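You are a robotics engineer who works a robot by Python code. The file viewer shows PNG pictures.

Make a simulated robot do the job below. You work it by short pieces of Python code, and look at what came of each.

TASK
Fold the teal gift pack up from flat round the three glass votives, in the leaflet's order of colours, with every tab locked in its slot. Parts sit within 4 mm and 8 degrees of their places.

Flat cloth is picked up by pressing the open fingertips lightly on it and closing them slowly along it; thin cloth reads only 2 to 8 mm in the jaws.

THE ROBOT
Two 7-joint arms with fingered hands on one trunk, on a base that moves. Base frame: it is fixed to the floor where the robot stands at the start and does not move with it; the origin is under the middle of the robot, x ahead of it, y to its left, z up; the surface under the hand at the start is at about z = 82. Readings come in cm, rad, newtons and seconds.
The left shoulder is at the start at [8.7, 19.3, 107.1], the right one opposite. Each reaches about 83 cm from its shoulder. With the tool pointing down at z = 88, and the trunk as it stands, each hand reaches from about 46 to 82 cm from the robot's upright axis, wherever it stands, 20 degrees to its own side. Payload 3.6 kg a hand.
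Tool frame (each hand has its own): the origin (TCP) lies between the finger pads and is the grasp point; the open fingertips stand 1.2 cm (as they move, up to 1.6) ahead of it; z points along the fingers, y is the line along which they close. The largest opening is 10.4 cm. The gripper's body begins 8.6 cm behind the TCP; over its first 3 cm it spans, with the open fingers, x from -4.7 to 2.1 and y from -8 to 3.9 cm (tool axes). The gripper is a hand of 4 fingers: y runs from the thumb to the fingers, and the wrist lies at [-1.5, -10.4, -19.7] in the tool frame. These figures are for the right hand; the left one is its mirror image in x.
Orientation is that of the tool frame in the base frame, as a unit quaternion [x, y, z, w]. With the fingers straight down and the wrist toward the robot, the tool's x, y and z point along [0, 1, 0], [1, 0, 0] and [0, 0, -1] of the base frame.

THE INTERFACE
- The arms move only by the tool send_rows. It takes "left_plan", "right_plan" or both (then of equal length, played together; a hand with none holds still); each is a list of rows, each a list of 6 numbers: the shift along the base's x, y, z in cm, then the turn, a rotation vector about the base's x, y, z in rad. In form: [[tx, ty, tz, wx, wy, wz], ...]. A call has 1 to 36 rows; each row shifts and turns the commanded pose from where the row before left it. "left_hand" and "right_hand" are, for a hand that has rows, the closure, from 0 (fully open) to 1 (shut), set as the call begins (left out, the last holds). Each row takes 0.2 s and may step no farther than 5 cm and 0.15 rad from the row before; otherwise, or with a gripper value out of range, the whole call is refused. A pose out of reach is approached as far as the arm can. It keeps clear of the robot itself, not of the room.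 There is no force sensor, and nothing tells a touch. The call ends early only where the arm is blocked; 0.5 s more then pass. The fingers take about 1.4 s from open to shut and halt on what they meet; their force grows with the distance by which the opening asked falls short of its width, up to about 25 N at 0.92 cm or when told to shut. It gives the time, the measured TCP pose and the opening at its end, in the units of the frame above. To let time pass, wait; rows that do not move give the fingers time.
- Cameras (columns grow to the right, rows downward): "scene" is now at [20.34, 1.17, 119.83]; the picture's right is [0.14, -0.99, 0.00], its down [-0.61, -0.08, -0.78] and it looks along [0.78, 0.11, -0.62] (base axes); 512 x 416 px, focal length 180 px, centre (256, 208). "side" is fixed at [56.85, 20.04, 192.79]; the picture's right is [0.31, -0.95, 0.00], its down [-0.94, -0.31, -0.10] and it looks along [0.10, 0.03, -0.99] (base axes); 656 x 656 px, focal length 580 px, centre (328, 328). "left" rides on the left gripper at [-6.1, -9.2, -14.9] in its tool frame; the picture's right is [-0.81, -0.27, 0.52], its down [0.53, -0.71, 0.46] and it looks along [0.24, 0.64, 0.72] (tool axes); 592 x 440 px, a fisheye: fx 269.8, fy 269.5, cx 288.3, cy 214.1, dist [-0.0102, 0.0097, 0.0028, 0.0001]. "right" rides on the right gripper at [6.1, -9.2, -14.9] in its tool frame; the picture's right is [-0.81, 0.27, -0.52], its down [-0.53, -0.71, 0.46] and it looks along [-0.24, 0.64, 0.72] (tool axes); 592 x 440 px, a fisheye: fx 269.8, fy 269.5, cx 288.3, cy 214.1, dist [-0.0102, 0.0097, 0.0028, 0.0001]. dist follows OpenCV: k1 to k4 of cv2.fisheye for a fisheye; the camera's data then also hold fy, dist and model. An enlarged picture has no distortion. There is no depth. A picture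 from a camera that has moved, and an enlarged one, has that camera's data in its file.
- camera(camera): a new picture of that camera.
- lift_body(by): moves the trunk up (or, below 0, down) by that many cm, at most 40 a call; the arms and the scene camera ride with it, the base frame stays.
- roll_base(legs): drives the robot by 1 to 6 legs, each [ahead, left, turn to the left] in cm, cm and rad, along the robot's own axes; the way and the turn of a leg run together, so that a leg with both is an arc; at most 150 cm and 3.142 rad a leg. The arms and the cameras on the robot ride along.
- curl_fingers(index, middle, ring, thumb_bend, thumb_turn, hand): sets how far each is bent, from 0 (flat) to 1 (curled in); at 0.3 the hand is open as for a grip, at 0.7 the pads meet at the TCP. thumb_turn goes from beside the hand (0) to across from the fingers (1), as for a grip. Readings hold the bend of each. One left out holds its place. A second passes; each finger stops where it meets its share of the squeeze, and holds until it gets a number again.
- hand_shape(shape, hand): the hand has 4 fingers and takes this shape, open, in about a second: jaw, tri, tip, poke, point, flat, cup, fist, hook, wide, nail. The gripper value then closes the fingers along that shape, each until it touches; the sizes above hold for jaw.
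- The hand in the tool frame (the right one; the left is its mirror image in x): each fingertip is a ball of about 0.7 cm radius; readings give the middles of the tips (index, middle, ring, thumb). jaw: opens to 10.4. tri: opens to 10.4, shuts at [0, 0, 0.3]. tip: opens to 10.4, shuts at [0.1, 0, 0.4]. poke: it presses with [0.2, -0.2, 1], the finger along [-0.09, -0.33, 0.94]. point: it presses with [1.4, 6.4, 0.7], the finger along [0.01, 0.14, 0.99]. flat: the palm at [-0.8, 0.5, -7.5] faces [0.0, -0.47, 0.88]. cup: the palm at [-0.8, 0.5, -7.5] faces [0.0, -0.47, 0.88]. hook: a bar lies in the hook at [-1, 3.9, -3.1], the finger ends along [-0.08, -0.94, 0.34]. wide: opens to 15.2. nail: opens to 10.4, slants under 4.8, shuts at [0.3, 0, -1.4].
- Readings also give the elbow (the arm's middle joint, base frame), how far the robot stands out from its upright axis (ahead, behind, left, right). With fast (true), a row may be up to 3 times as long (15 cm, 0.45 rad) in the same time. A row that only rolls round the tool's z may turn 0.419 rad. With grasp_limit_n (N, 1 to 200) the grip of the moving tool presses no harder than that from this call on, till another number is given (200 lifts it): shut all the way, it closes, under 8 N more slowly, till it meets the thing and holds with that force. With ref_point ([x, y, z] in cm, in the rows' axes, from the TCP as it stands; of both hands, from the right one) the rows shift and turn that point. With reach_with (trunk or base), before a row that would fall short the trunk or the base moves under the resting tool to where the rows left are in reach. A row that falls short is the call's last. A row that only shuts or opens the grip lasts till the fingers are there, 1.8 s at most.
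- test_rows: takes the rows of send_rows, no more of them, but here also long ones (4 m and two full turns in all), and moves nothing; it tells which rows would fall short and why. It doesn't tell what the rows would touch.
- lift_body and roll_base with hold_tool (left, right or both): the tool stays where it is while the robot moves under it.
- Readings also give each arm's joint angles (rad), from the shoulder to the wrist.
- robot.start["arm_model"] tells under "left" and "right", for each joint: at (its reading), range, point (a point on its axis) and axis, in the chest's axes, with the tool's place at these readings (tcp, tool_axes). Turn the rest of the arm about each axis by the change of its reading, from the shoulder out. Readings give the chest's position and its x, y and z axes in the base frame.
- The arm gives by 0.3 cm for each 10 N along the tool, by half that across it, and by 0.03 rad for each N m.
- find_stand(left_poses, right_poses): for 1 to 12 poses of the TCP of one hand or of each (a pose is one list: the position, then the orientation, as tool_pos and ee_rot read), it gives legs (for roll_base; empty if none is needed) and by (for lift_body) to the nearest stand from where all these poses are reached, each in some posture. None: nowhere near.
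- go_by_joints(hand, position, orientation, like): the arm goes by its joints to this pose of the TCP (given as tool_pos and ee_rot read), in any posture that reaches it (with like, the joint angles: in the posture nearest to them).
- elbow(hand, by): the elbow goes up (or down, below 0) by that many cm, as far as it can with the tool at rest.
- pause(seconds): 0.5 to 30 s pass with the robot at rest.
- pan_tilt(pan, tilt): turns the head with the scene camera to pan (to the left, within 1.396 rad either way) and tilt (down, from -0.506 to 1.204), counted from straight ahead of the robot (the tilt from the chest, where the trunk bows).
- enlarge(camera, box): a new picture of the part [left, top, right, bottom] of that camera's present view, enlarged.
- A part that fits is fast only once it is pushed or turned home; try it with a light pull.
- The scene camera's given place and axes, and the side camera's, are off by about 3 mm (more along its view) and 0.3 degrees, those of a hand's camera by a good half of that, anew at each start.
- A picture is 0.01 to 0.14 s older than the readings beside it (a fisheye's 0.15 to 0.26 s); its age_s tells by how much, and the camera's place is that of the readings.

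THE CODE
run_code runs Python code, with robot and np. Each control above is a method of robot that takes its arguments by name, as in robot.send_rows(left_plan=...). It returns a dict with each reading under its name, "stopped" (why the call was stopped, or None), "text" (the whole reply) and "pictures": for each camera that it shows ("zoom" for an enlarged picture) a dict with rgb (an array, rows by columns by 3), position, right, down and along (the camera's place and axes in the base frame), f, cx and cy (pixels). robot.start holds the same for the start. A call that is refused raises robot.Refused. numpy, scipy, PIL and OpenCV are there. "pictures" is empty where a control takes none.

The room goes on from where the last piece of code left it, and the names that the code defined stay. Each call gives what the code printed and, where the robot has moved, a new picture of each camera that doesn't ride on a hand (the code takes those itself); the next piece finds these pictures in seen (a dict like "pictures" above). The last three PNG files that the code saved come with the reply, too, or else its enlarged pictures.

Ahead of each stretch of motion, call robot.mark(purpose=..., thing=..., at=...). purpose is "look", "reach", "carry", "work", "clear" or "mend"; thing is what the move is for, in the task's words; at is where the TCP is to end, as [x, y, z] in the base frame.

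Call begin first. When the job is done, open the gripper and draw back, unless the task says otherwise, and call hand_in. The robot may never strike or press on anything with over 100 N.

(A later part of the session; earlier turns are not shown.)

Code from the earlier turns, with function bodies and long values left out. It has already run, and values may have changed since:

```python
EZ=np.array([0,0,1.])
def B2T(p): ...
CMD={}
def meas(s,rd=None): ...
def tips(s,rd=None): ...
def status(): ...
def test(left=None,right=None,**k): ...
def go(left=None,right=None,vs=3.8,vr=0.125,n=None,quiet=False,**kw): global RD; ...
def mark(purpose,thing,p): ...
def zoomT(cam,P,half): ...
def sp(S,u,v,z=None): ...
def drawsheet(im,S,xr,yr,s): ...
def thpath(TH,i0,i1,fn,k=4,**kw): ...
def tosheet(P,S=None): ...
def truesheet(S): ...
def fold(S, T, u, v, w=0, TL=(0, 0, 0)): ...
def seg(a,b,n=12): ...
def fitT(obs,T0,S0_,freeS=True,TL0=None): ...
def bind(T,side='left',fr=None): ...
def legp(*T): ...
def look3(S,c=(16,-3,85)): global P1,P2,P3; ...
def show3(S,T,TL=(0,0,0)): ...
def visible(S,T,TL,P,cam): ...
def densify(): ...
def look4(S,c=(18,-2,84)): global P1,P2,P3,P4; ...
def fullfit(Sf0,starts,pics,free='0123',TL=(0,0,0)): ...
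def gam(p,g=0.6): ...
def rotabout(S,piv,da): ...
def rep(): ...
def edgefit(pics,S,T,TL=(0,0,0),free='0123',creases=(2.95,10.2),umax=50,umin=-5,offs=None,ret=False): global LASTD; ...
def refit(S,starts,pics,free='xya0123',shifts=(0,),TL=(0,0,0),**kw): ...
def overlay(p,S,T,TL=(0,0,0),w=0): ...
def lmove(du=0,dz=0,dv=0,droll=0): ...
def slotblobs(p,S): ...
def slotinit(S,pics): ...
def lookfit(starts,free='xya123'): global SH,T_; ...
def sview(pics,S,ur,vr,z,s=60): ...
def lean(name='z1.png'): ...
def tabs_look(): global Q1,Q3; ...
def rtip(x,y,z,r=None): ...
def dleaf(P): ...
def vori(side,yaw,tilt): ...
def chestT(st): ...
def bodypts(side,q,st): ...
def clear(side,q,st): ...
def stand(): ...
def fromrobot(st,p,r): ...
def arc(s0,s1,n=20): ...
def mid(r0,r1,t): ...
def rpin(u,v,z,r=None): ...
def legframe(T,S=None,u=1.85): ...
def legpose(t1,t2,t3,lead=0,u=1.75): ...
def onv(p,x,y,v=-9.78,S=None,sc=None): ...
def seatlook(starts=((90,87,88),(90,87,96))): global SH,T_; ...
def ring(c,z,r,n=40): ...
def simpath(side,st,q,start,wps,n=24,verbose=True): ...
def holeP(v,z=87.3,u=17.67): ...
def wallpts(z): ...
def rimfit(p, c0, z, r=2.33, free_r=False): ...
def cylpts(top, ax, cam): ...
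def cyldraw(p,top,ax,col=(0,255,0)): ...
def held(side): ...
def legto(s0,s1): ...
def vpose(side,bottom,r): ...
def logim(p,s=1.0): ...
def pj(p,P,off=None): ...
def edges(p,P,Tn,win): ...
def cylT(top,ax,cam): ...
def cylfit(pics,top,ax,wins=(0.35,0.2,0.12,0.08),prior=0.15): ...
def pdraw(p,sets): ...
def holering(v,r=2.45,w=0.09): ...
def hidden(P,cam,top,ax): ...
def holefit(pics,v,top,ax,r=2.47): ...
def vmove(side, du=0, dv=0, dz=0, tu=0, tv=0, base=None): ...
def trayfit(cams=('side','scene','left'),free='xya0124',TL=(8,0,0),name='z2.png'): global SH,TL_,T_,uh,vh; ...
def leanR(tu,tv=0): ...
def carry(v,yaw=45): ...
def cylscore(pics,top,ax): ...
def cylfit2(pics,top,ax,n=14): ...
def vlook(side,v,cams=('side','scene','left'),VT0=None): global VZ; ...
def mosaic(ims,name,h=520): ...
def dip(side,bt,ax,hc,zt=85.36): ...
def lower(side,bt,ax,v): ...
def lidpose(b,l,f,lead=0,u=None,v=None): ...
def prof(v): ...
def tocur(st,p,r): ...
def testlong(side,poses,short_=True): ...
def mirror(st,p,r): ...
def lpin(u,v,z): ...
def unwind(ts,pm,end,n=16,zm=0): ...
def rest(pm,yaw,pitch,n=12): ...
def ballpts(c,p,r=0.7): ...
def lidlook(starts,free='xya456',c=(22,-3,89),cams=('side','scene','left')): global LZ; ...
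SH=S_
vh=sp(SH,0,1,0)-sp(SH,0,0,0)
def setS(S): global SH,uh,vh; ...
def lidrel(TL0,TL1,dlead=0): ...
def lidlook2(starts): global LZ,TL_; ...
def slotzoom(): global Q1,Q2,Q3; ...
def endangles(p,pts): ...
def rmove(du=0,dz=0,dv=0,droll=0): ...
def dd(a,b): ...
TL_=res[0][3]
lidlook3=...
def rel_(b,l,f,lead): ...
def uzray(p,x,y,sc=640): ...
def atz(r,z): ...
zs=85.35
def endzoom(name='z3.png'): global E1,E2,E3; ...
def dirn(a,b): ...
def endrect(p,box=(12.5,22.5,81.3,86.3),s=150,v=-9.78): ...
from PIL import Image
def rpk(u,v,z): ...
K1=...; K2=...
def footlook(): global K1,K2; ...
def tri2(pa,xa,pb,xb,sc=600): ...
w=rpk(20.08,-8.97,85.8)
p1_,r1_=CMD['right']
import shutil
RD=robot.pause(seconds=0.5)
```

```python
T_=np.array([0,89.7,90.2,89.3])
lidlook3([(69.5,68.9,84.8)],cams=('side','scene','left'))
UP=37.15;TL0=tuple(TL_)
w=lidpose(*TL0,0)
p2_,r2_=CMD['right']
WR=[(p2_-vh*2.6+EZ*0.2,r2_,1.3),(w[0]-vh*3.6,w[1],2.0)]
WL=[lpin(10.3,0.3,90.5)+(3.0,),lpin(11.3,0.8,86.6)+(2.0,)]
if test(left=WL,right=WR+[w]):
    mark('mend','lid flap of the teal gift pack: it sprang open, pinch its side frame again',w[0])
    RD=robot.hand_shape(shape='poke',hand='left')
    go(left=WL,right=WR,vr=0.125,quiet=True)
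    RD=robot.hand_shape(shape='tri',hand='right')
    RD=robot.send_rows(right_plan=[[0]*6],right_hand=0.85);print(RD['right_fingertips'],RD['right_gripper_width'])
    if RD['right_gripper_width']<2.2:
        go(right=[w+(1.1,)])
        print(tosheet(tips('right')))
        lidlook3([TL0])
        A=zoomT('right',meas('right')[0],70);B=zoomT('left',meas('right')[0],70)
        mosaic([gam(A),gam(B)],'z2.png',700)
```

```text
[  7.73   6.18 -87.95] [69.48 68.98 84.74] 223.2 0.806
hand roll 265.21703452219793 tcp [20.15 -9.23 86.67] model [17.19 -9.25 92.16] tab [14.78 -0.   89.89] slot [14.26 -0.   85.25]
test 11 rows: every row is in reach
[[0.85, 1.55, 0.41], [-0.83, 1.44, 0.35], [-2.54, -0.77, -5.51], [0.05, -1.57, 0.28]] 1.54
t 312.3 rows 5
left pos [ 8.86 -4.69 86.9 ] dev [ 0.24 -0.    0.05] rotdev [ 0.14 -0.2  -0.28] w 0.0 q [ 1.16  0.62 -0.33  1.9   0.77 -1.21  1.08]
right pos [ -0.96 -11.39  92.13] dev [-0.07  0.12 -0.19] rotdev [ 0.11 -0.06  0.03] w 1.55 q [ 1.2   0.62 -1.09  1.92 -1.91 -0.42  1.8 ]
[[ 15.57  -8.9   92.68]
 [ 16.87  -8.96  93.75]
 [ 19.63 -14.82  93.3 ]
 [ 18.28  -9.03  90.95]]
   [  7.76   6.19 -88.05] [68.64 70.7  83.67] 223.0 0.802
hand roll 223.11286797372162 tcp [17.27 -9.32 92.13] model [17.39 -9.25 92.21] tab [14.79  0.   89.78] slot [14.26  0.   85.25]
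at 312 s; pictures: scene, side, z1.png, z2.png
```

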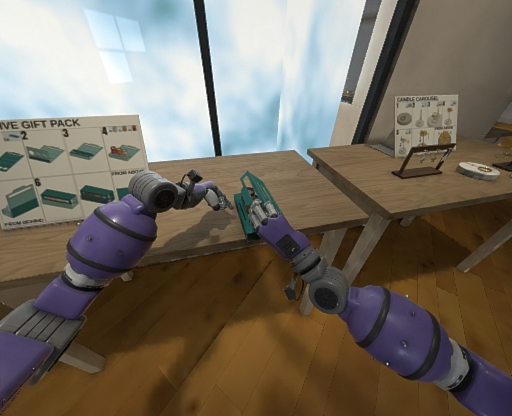

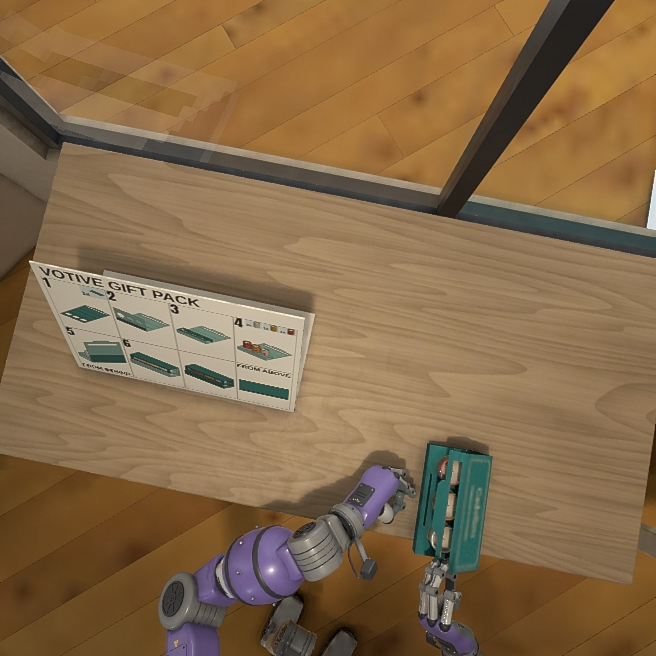

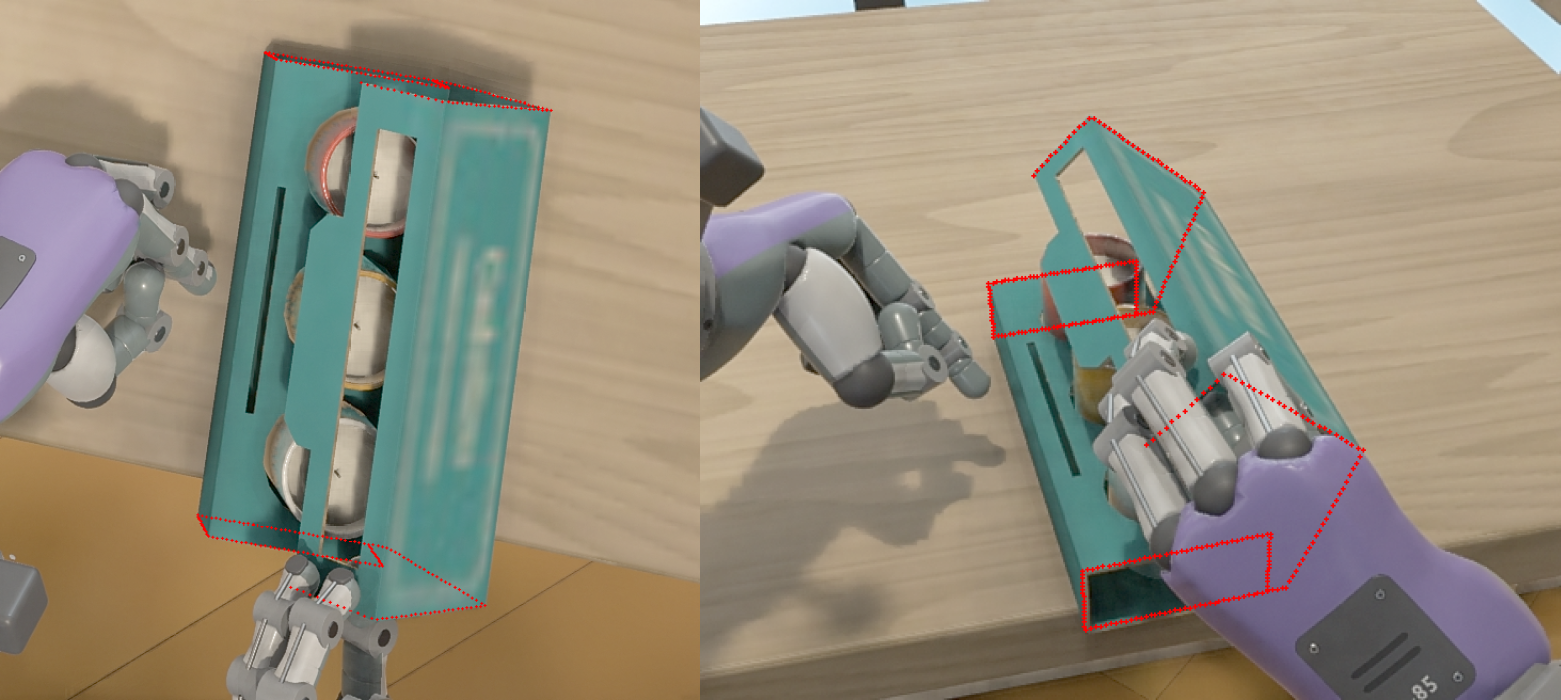

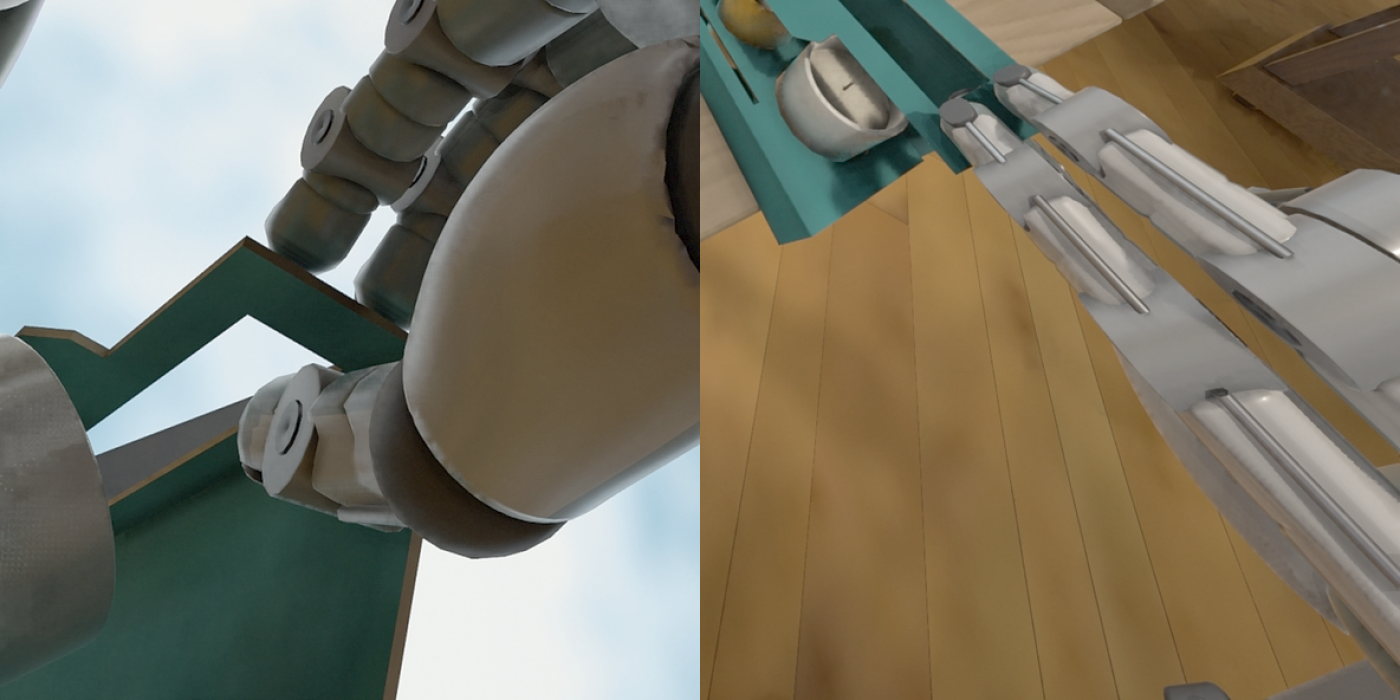

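```python
RD=robot.send_rows(right_plan=[[0]*6],right_hand=1.0);status();print(tosheet(tips('right')))
UP=37.28
TL0=(69.2,69.5,84.4)
LP=[TL0+(0,),(80,70,91,1),(87,71,98,2),(91.3,73.3,102.5,2)]
W=thpath(LP,0,3,rel_,k=3)
if test(right=W,vs=1.2,vr=0.11):
    mark('work','lid of the teal gift pack: fold it down, tab over the deck slot',W[-1][0])
    go(right=W,vs=1.2,vr=0.11)
    lidlook3([(90.5,74,102),(89,76,98),(91,71,106)],c=(17,-1,87),cams=('side','scene','left','right'))
    Q2=zoomT('side',sp(SH,14.3,3.6,85.7),9);Q1=zoomT('left',sp(SH,14.3,-3.6,85.7),18)
    mosaic([gam(Q2,0.6),gam(Q1,0.55)],'z3.png',800)
```

```text
left pos [ 8.86 -4.69 86.89] dev [ 0.24 -0.    0.04] rotdev [ 0.14 -0.2  -0.28] w 0.0 q [ 1.16  0.62 -0.33  1.9   0.77 -1.21  1.08]
right pos [ -0.99 -11.52  92.21] dev [-0.09 -0.02 -0.11] rotdev [ 0.15 -0.1  -0.08] w 0.0 q [ 1.2   0.62 -1.09  1.92 -1.91 -0.42  1.8 ]
[[ 16.22  -8.97  92.1 ]
 [ 17.67  -8.92  93.35]
 [ 19.79 -14.86  93.37]
 [ 17.84  -9.12  91.84]]
test 9 rows: every row is in reach
t 316.1 rows 9
left pos [ 8.86 -4.69 86.9 ] dev [ 0.24 -0.    0.05] rotdev [ 0.14 -0.2  -0.28] w 0.0 q [ 1.16  0.62 -0.33  1.9   0.77 -1.21  1.08]
right pos [-0.92 -8.47 89.16] dev [ 0.07  0.02 -0.24] rotdev [ 0.1   0.03 -0.01] w 0.0 q [ 1.05  0.47 -0.78  2.04 -2.2   0.39  1.36]
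   [  7.81   6.25 -88.26] [89.24 76.52 94.63] 260.4 0.782
   [  7.88   6.19 -88.47] [ 90.2   75.79 100.1 ] 266.1 0.722
   [  7.88   6.19 -88.47] [ 90.2   75.79 100.08] 266.1 0.721
hand roll 269.1026747208962 tcp [14.45 -9.18 89.16] model [14.28 -9.25 89.16] tab [13.71 -0.   85.79] slot [14.26  0.   85.25]
at 316 s; pictures: scene, side, z1.png, z2.png, z3.png
```

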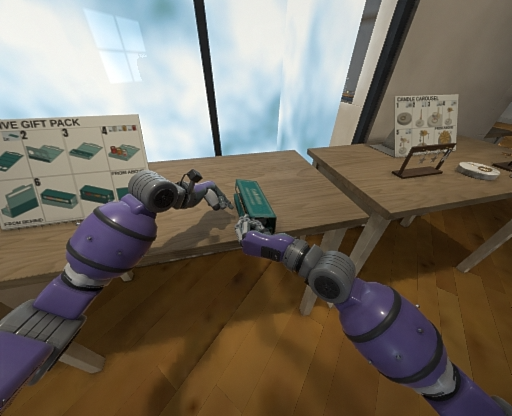

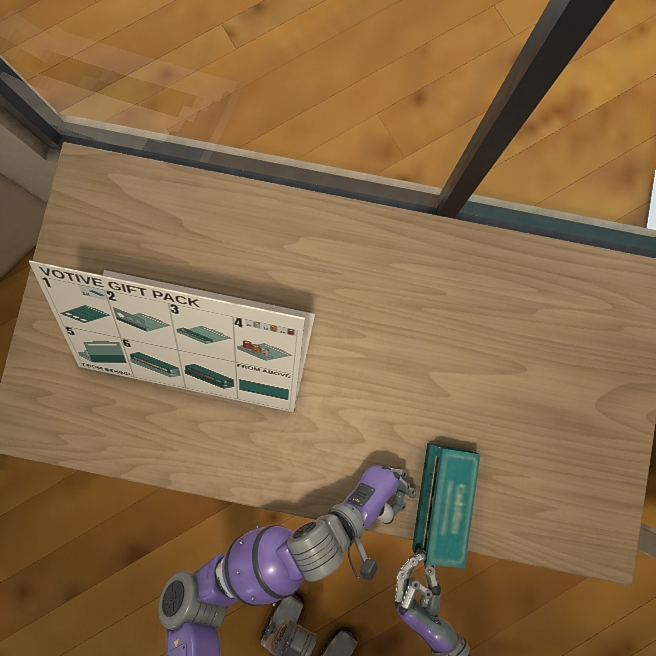

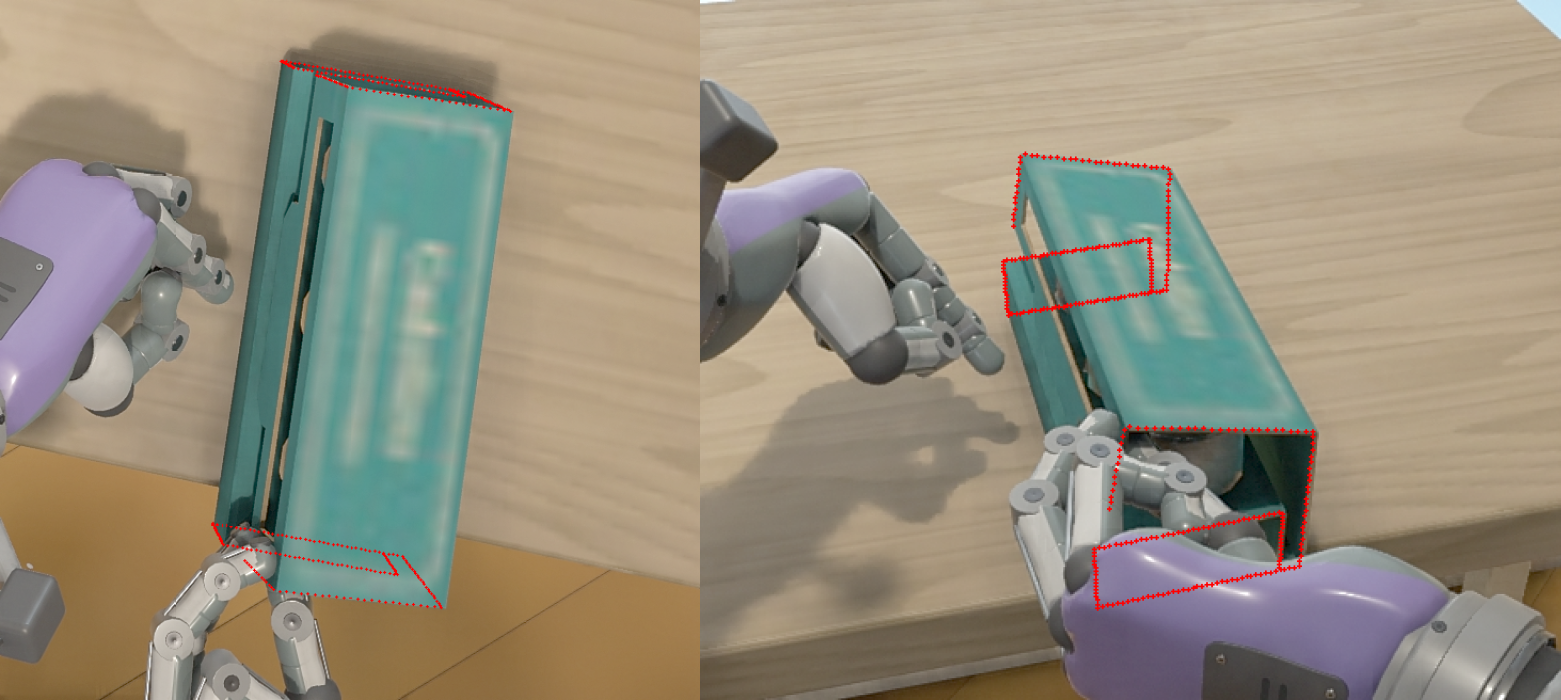

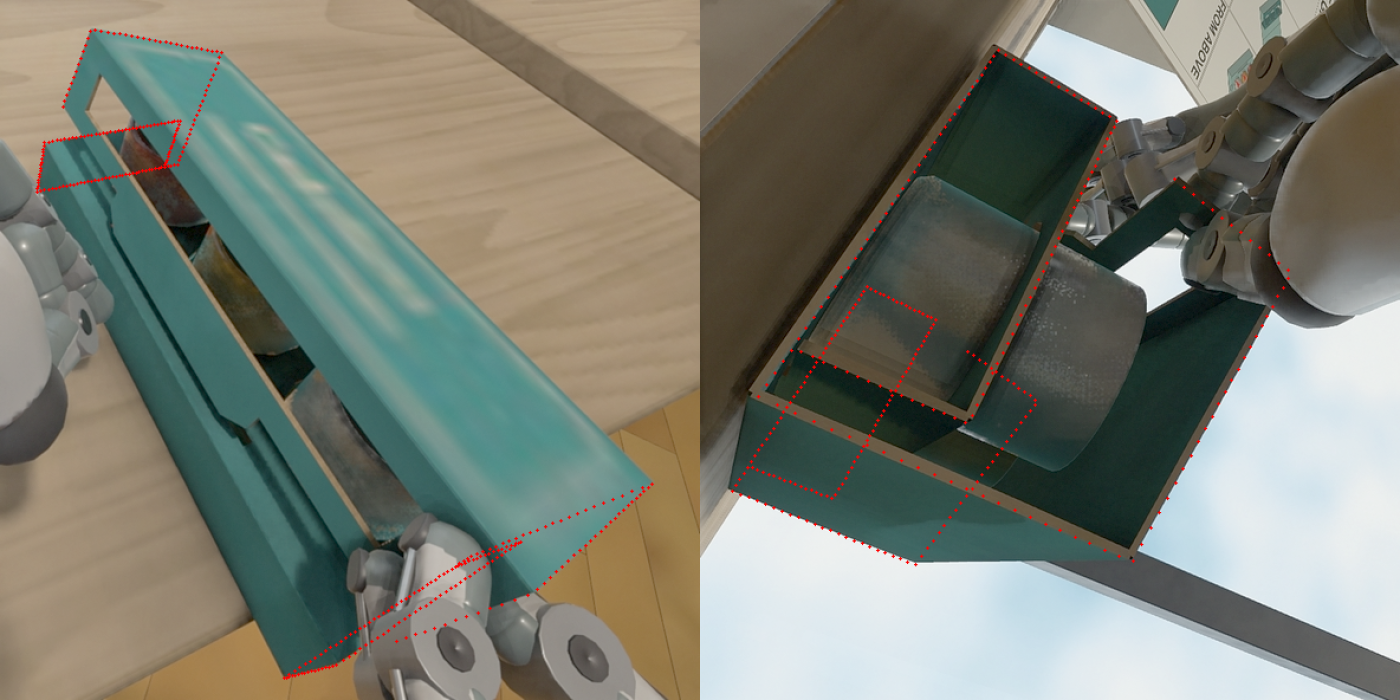

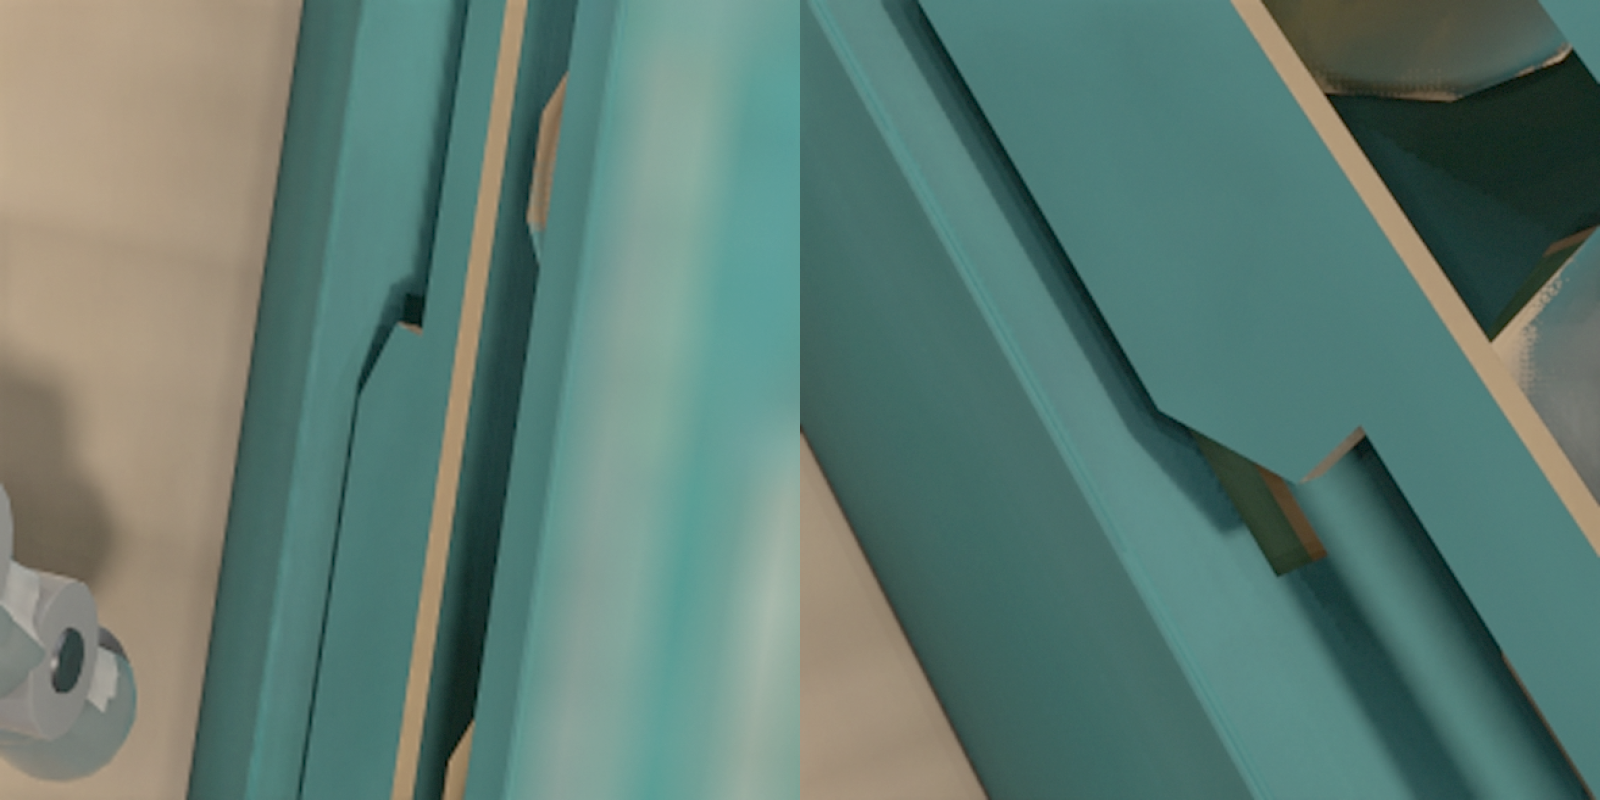

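```python
def tabrel(Lslot,Ltip,Sslot,Stip):
    a=atz(uzray(Q1,*Lslot,sc=800),zs)[0];b=atz(uzray(Q2,*Sslot,sc=800),zs)[0]
    zz=np.linspace(84.6,86.6,201);l=np.array([atz(uzray(Q1,*Ltip,sc=800),z)[0]-a for z in zz]);s=np.array([atz(uzray(Q2,*Stip,sc=800),z)[0]-b for z in zz])
    i=np.argmin(abs(l-s));print('outer face from slot left edge',s[i].round(2),'height over deck',(zz[i]-zs).round(2));return s[i],zz[i]-zs
du_,dz_=tabrel((1278-800,576),(1158-800,408),(406,294),(358,392))
mark('work','flap tab of the teal gift pack: slide it into the deck slot',rmove(du=0.2,dz=-1.8)[0])
go(right=[rmove(du=0.13-du_,dz=-0.1)],n=3,quiet=True);RD=robot.pause(seconds=0.5);status()
def tablook(st):
    global Q1,Q2
    lidlook3(st,c=(17,-1,87),cams=('side','scene','left','right'))
    Q2=zoomT('side',sp(SH,14.3,3.6,85.7),9);Q1=zoomT('left',sp(SH,14.3,-3.6,85.7),18)
    mosaic([gam(Q2,0.6),gam(Q1,0.55)],'z3.png',800)
tablook([(85,81,94),(86,79,96)])
```

```text
outer face from slot left edge -0.4 height over deck 0.47
left pos [ 8.86 -4.69 86.9 ] dev [ 0.24 -0.    0.05] rotdev [ 0.14 -0.2  -0.28] w 0.0 q [ 1.16  0.62 -0.33  1.9   0.77 -1.21  1.08]
right pos [-0.93 -8.94 89.15] dev [ 0.05  0.07 -0.15] rotdev [ 0.18  0.02 -0.09] w 0.0 q [ 1.06  0.49 -0.79  2.03 -2.17  0.37  1.35]
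   [  7.81   6.23 -88.24] [85.24 80.91 95.52] 261.7 0.831
   [  7.81   6.23 -88.24] [85.2  80.99 95.47] 261.7 0.831
hand roll 269.02158475022736 tcp [14.9  -9.2  89.15] model [14.79 -9.25 89.09] tab [14.3 -0.  85.7] slot [14.26  0.   85.25]
at 317 s; pictures: scene, side, z1.png, z2.png, z3.png
```

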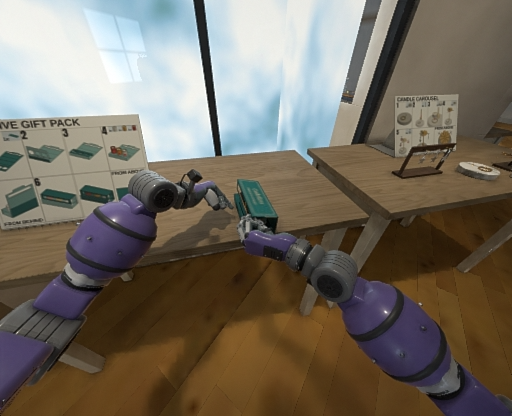

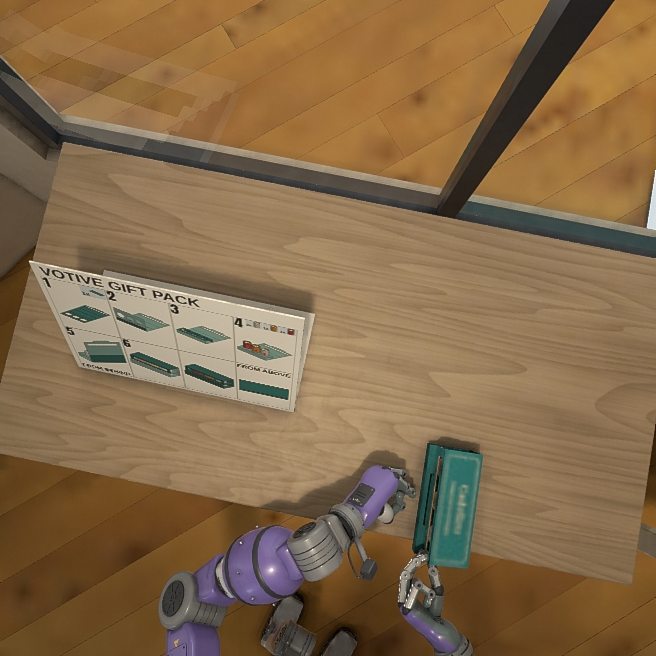

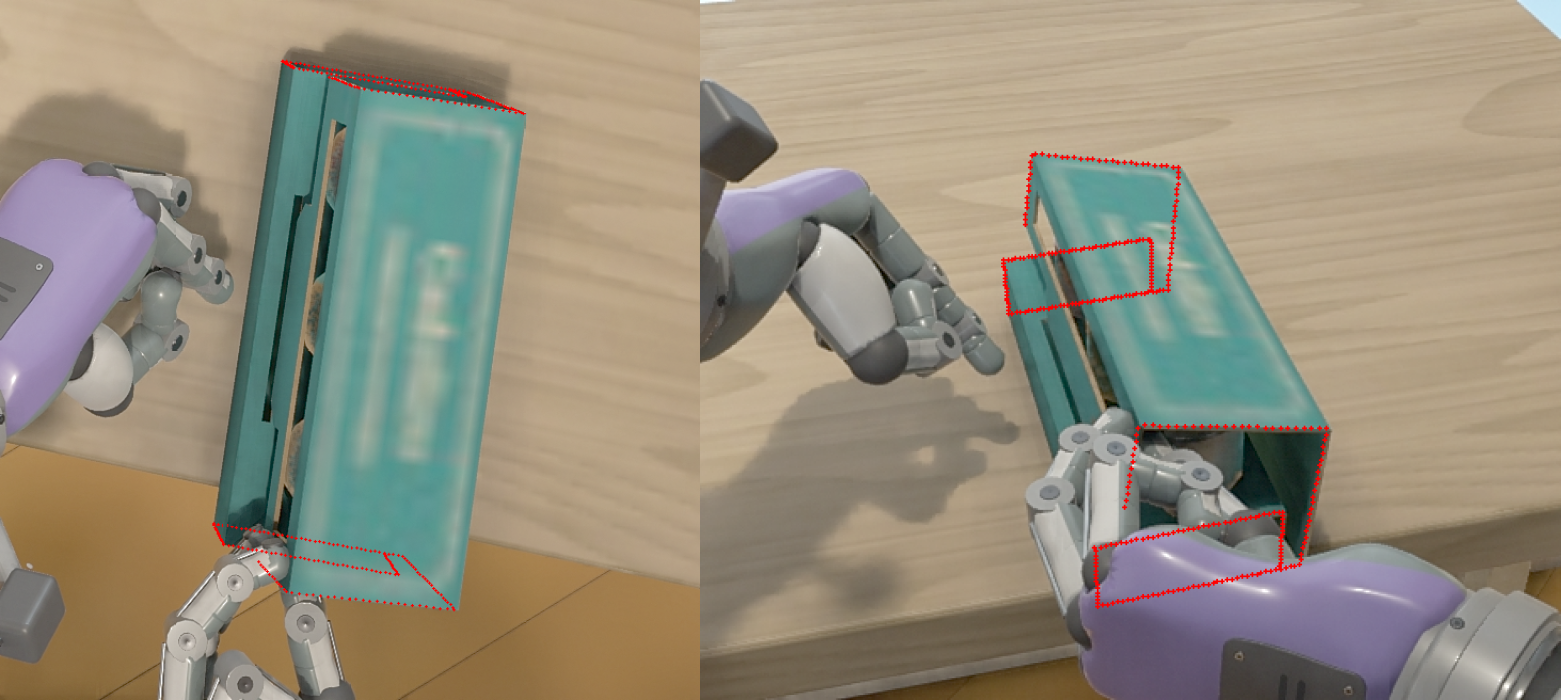

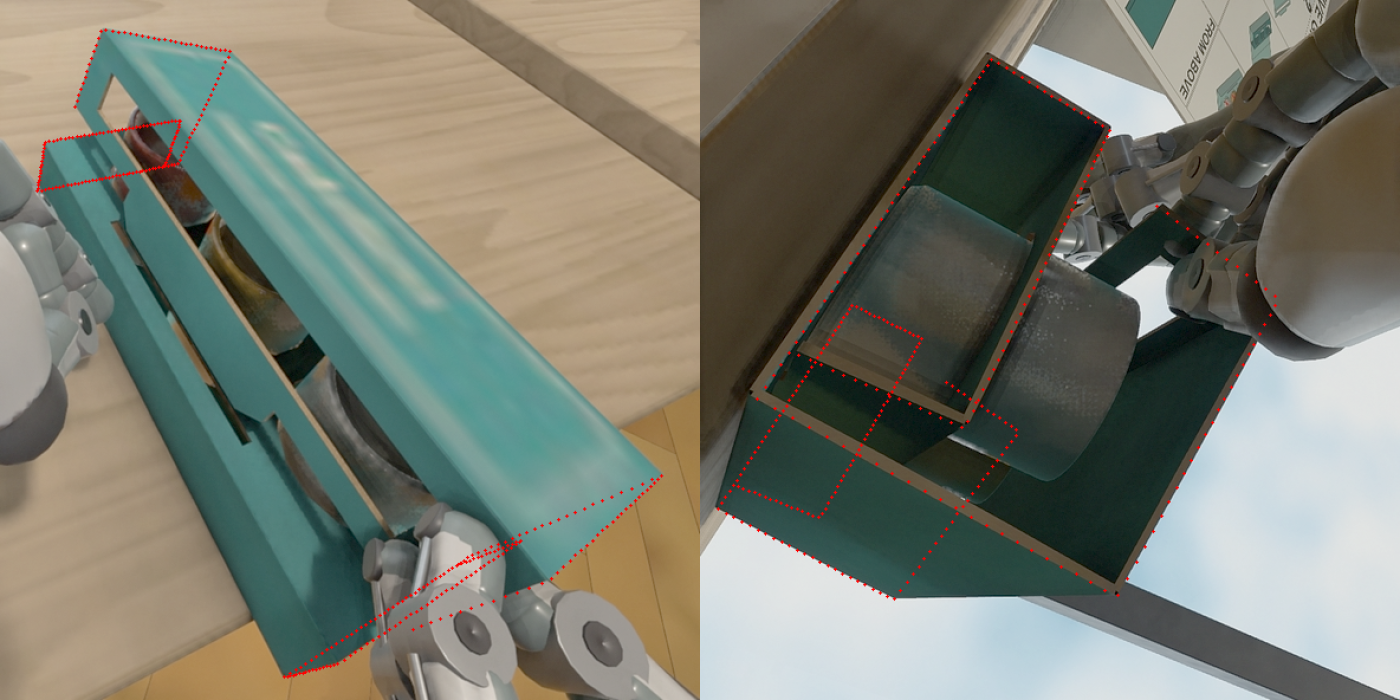

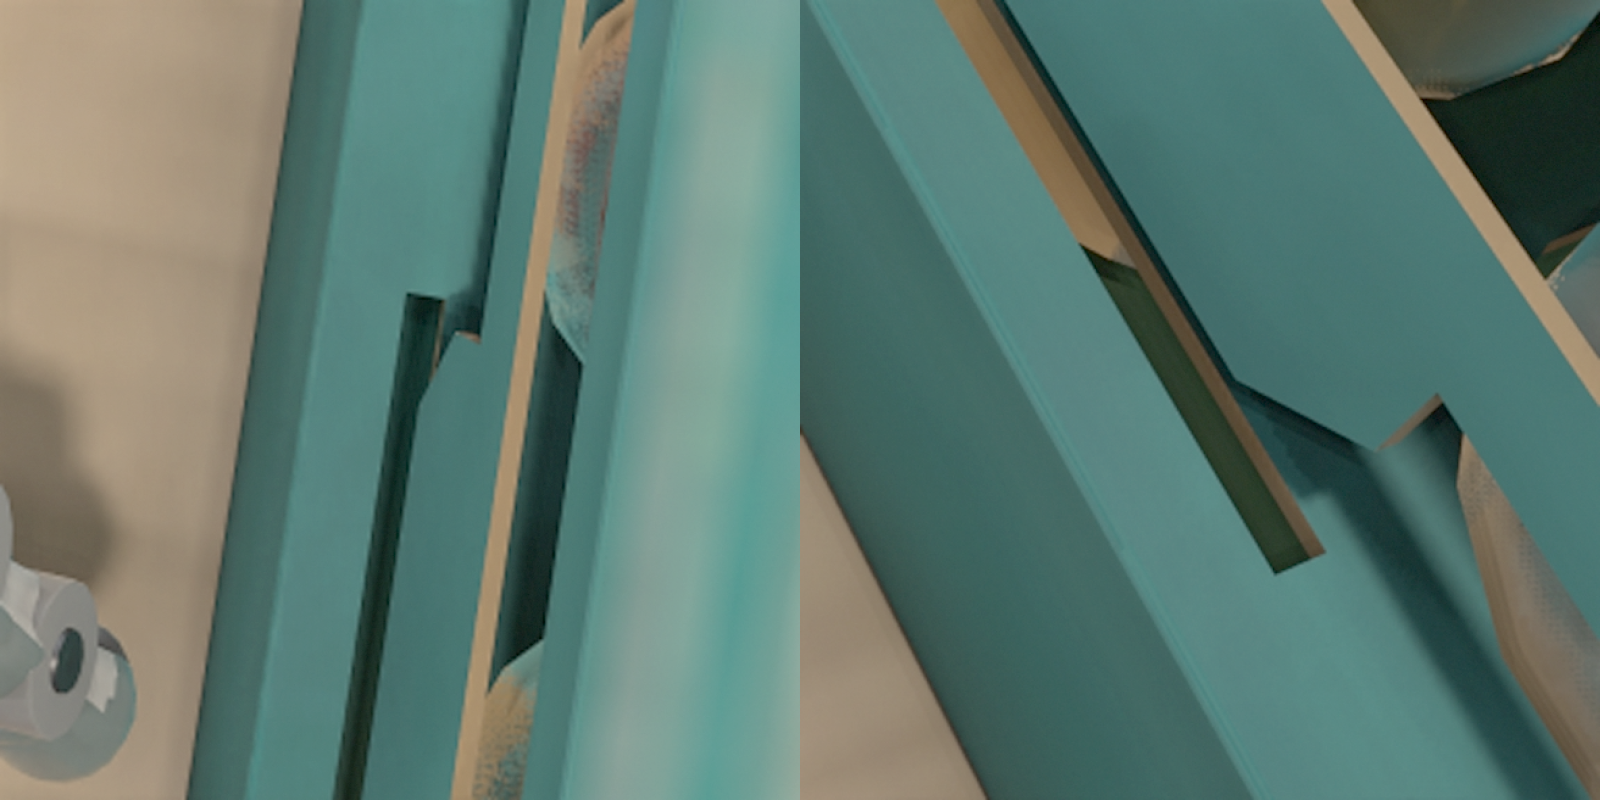

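```python
du_,dz_=tabrel((1276-800,574),(1236-800,378),(407,293),(419,402))
d0=0.07-du_
go(right=[rmove(du=d0,dz=-(dz_-0.12))+(0.2,),rmove(du=d0-0.09,dz=-(dz_+0.45))+(0.28,)],quiet=True);RD=robot.pause(seconds=0.5);status()
tablook([(86,85,92),(87,84,93)])
```

```text
outer face from slot left edge 0.17 height over deck 0.47
left pos [ 8.85 -4.68 86.91] dev [ 0.23 -0.    0.06] rotdev [ 0.14 -0.2  -0.28] w 0.0 q [ 1.16  0.62 -0.33  1.9   0.77 -1.21  1.08]
right pos [-0.93 -8.89 88.41] dev [ 0.05 -0.06  0.03] rotdev [0.18 0.02 0.08] w 0.0 q [ 1.05  0.49 -0.8   2.01 -2.17  0.35  1.33]
   [  7.89   6.23 -88.33] [86.71 85.86 91.06] 263.6 0.781
   [  7.89   6.23 -88.33] [86.71 85.86 91.06] 263.6 0.781
hand roll 269.0218620020694 tcp [14.86 -9.26 88.41] model [14.52 -9.25 88.3 ] tab [14.14  0.   84.9 ] slot [14.26  0.   85.25]
at 319 s; pictures: scene, side, z1.png, z2.png, z3.png
```

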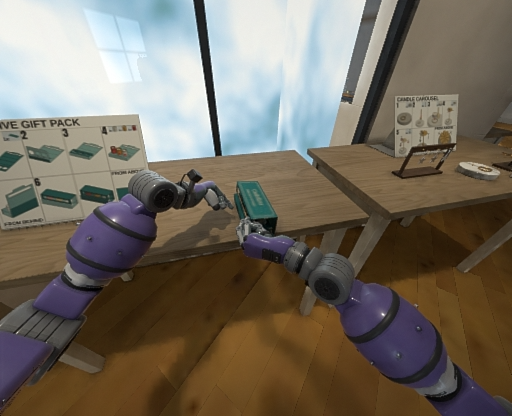

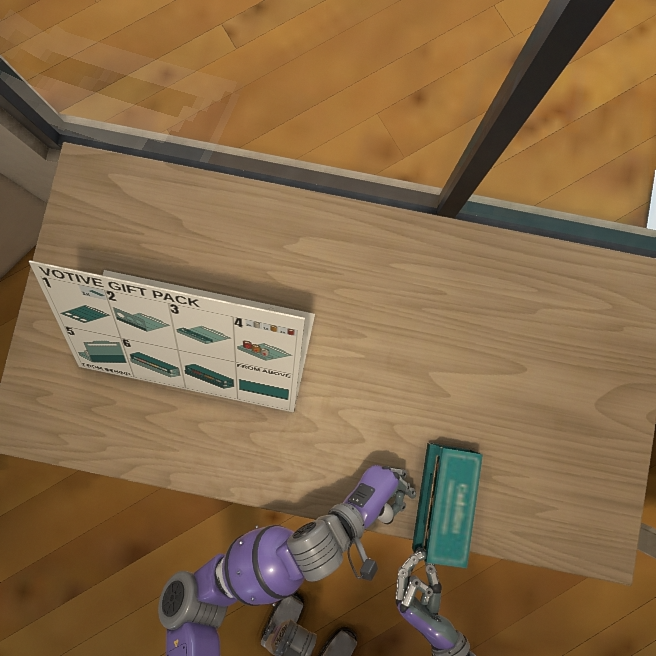

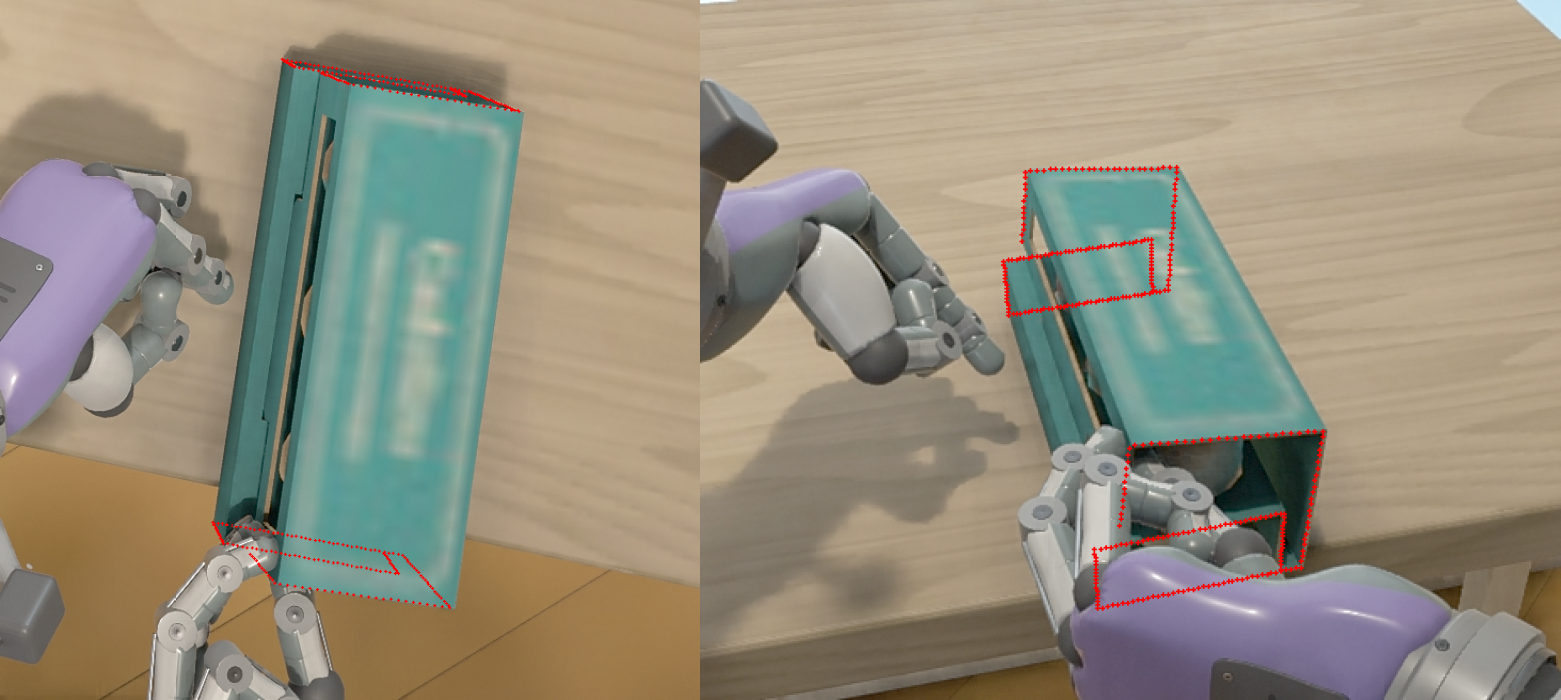

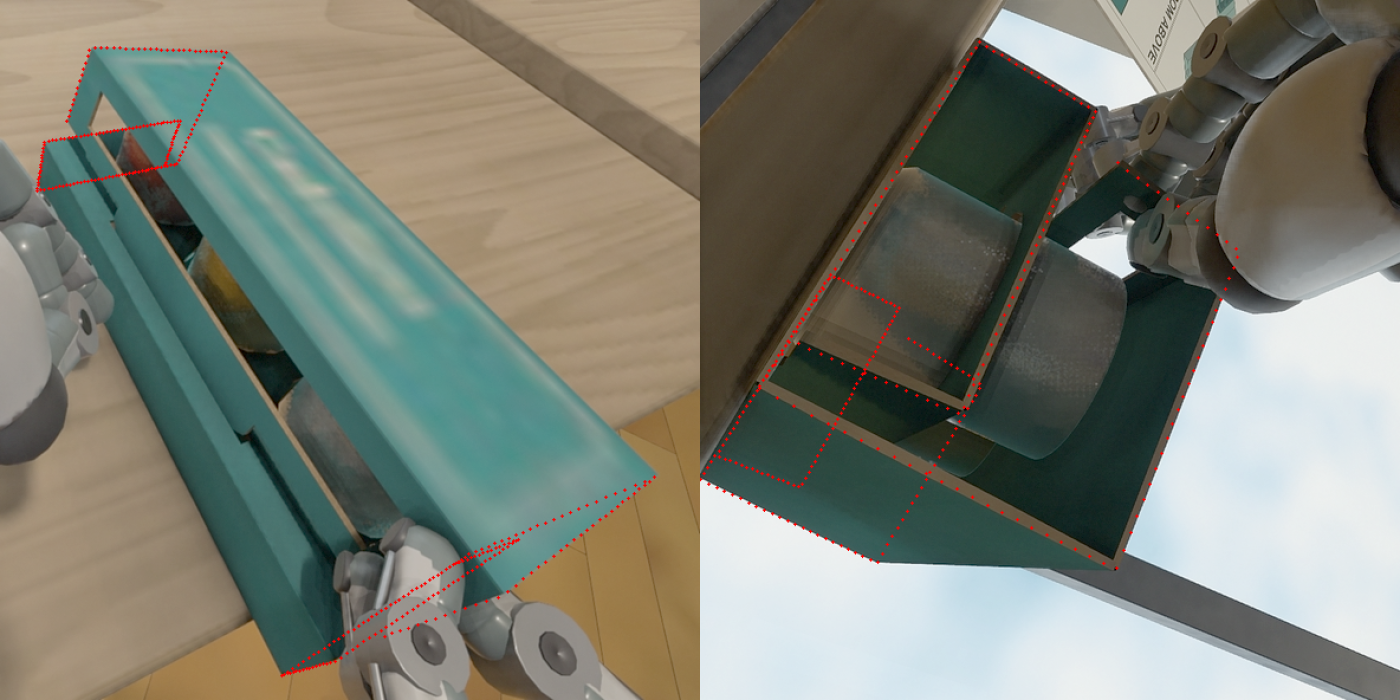

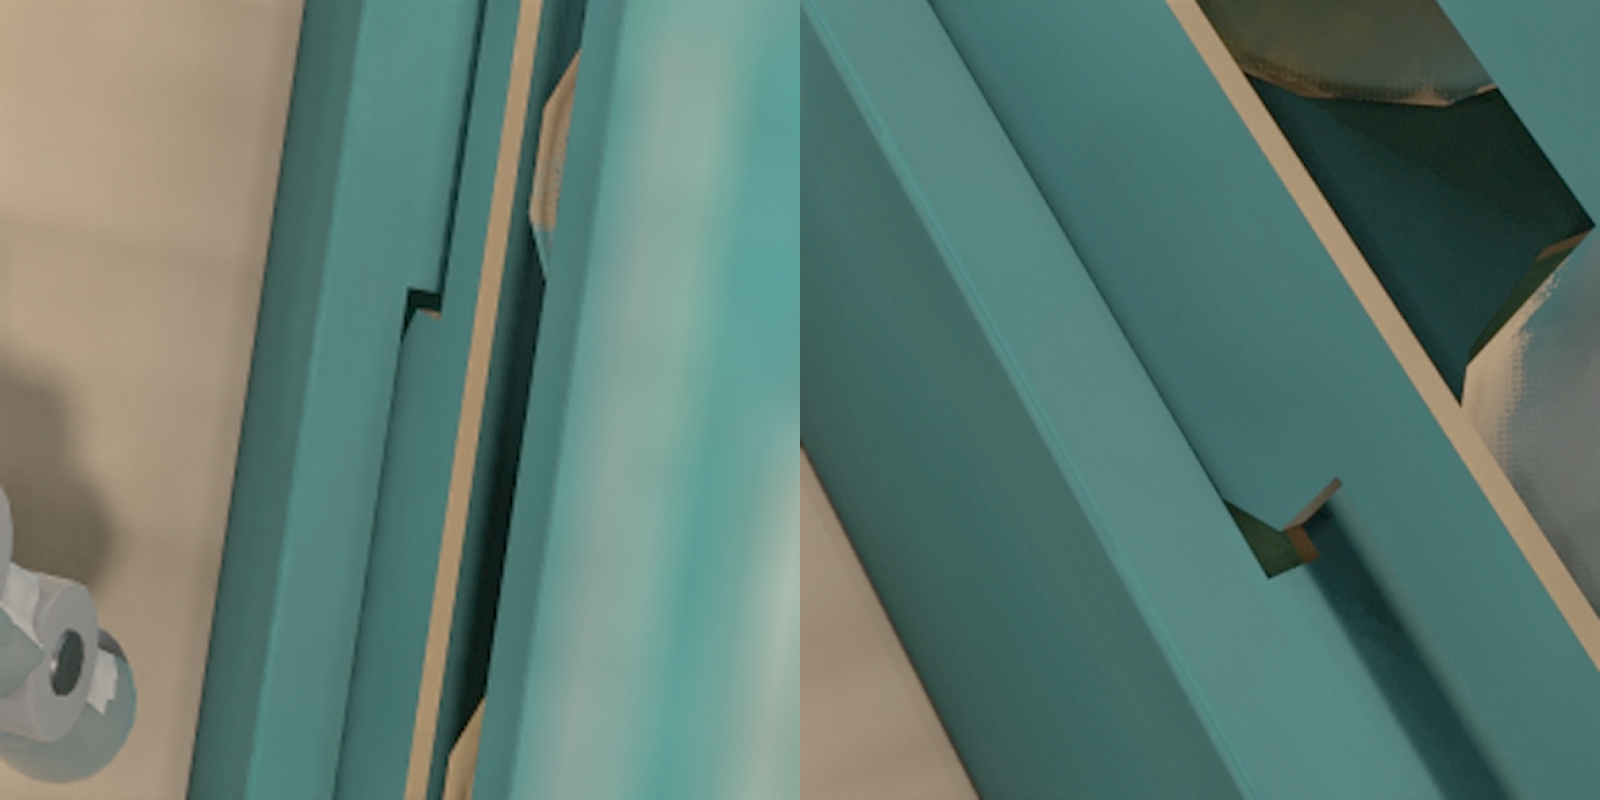

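```python
LW=[lpin(11.7,0.8,89.2)+(1.6,),lpin(12.8,0.6,91.2)+(1.4,),lpin(14.9,0.4,90.9)+(1.0,)]
RW_=[rmove(du=-0.22,dz=-0.88,droll=5)+(0.2,)]
if test(left=LW,right=RW_):
    go(left=LW,right=RW_,quiet=True);RD=robot.pause(seconds=0.5);status()
    lidlook3([(90,89.5,90),(89,89,91)],c=(17,-1,87),cams=('side','scene','left','right'))
    print('left tip',tosheet(tips('left'))[0])
    def traylook(name='z3.png'):
        global K1,K2
        K1=zoomT('right',sp(SH,20.6,-9.0,82.3),4);K2=zoomT('right',sp(SH,17.4,-9.7,85.4),85)
        a=endrect(K1,box=(20.0,21.9,81.6,83.2),s=450).astype(float)/255;a=(np.clip(a*1.4,0,1)**0.85*255).astype(np.uint8)
        b=endrect(K2,box=(12.7,22.7,81.5,89.5),s=90)
        h=min(a.shape[0],b.shape[0]);Image.fromarray(np.hstack([a[:h],b[:h]])).save(name);print('cam',tosheet(B2T(K1['position'])))
    traylook()
```

```text
test 7 rows: every row is in reach
left pos [ 8.45 -8.18 91.05] dev [ 0.04  0.07 -0.1 ] rotdev [-0.04 -0.21 -0.36] w 0.0 q [ 1.31  0.55 -0.39  1.89  0.73 -1.33  1.15]
right pos [-1.06 -8.68 87.42] dev [-0.07 -0.07 -0.08] rotdev [0.23 0.14 0.16] w 0.0 q [ 1.05  0.48 -0.81  2.02 -2.23  0.4   1.32]
   [  7.81   6.21 -88.21] [89.76 90.42 88.2 ] 268.4 0.731
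   [  7.86   6.19 -88.39] [90.03 91.31 87.65] 269.0 0.729
hand roll 273.9712066013282 tcp [14.6  -9.32 87.42] model [14.23 -9.25 87.35] tab [14.14 -0.   83.93] slot [14.26  0.   85.25]
left tip [14.86  0.25 90.9 ]
cam [[ 24.12 -24.12  81.97]]
at 321 s; pictures: scene, side, z1.png, z2.png, z3.png
```

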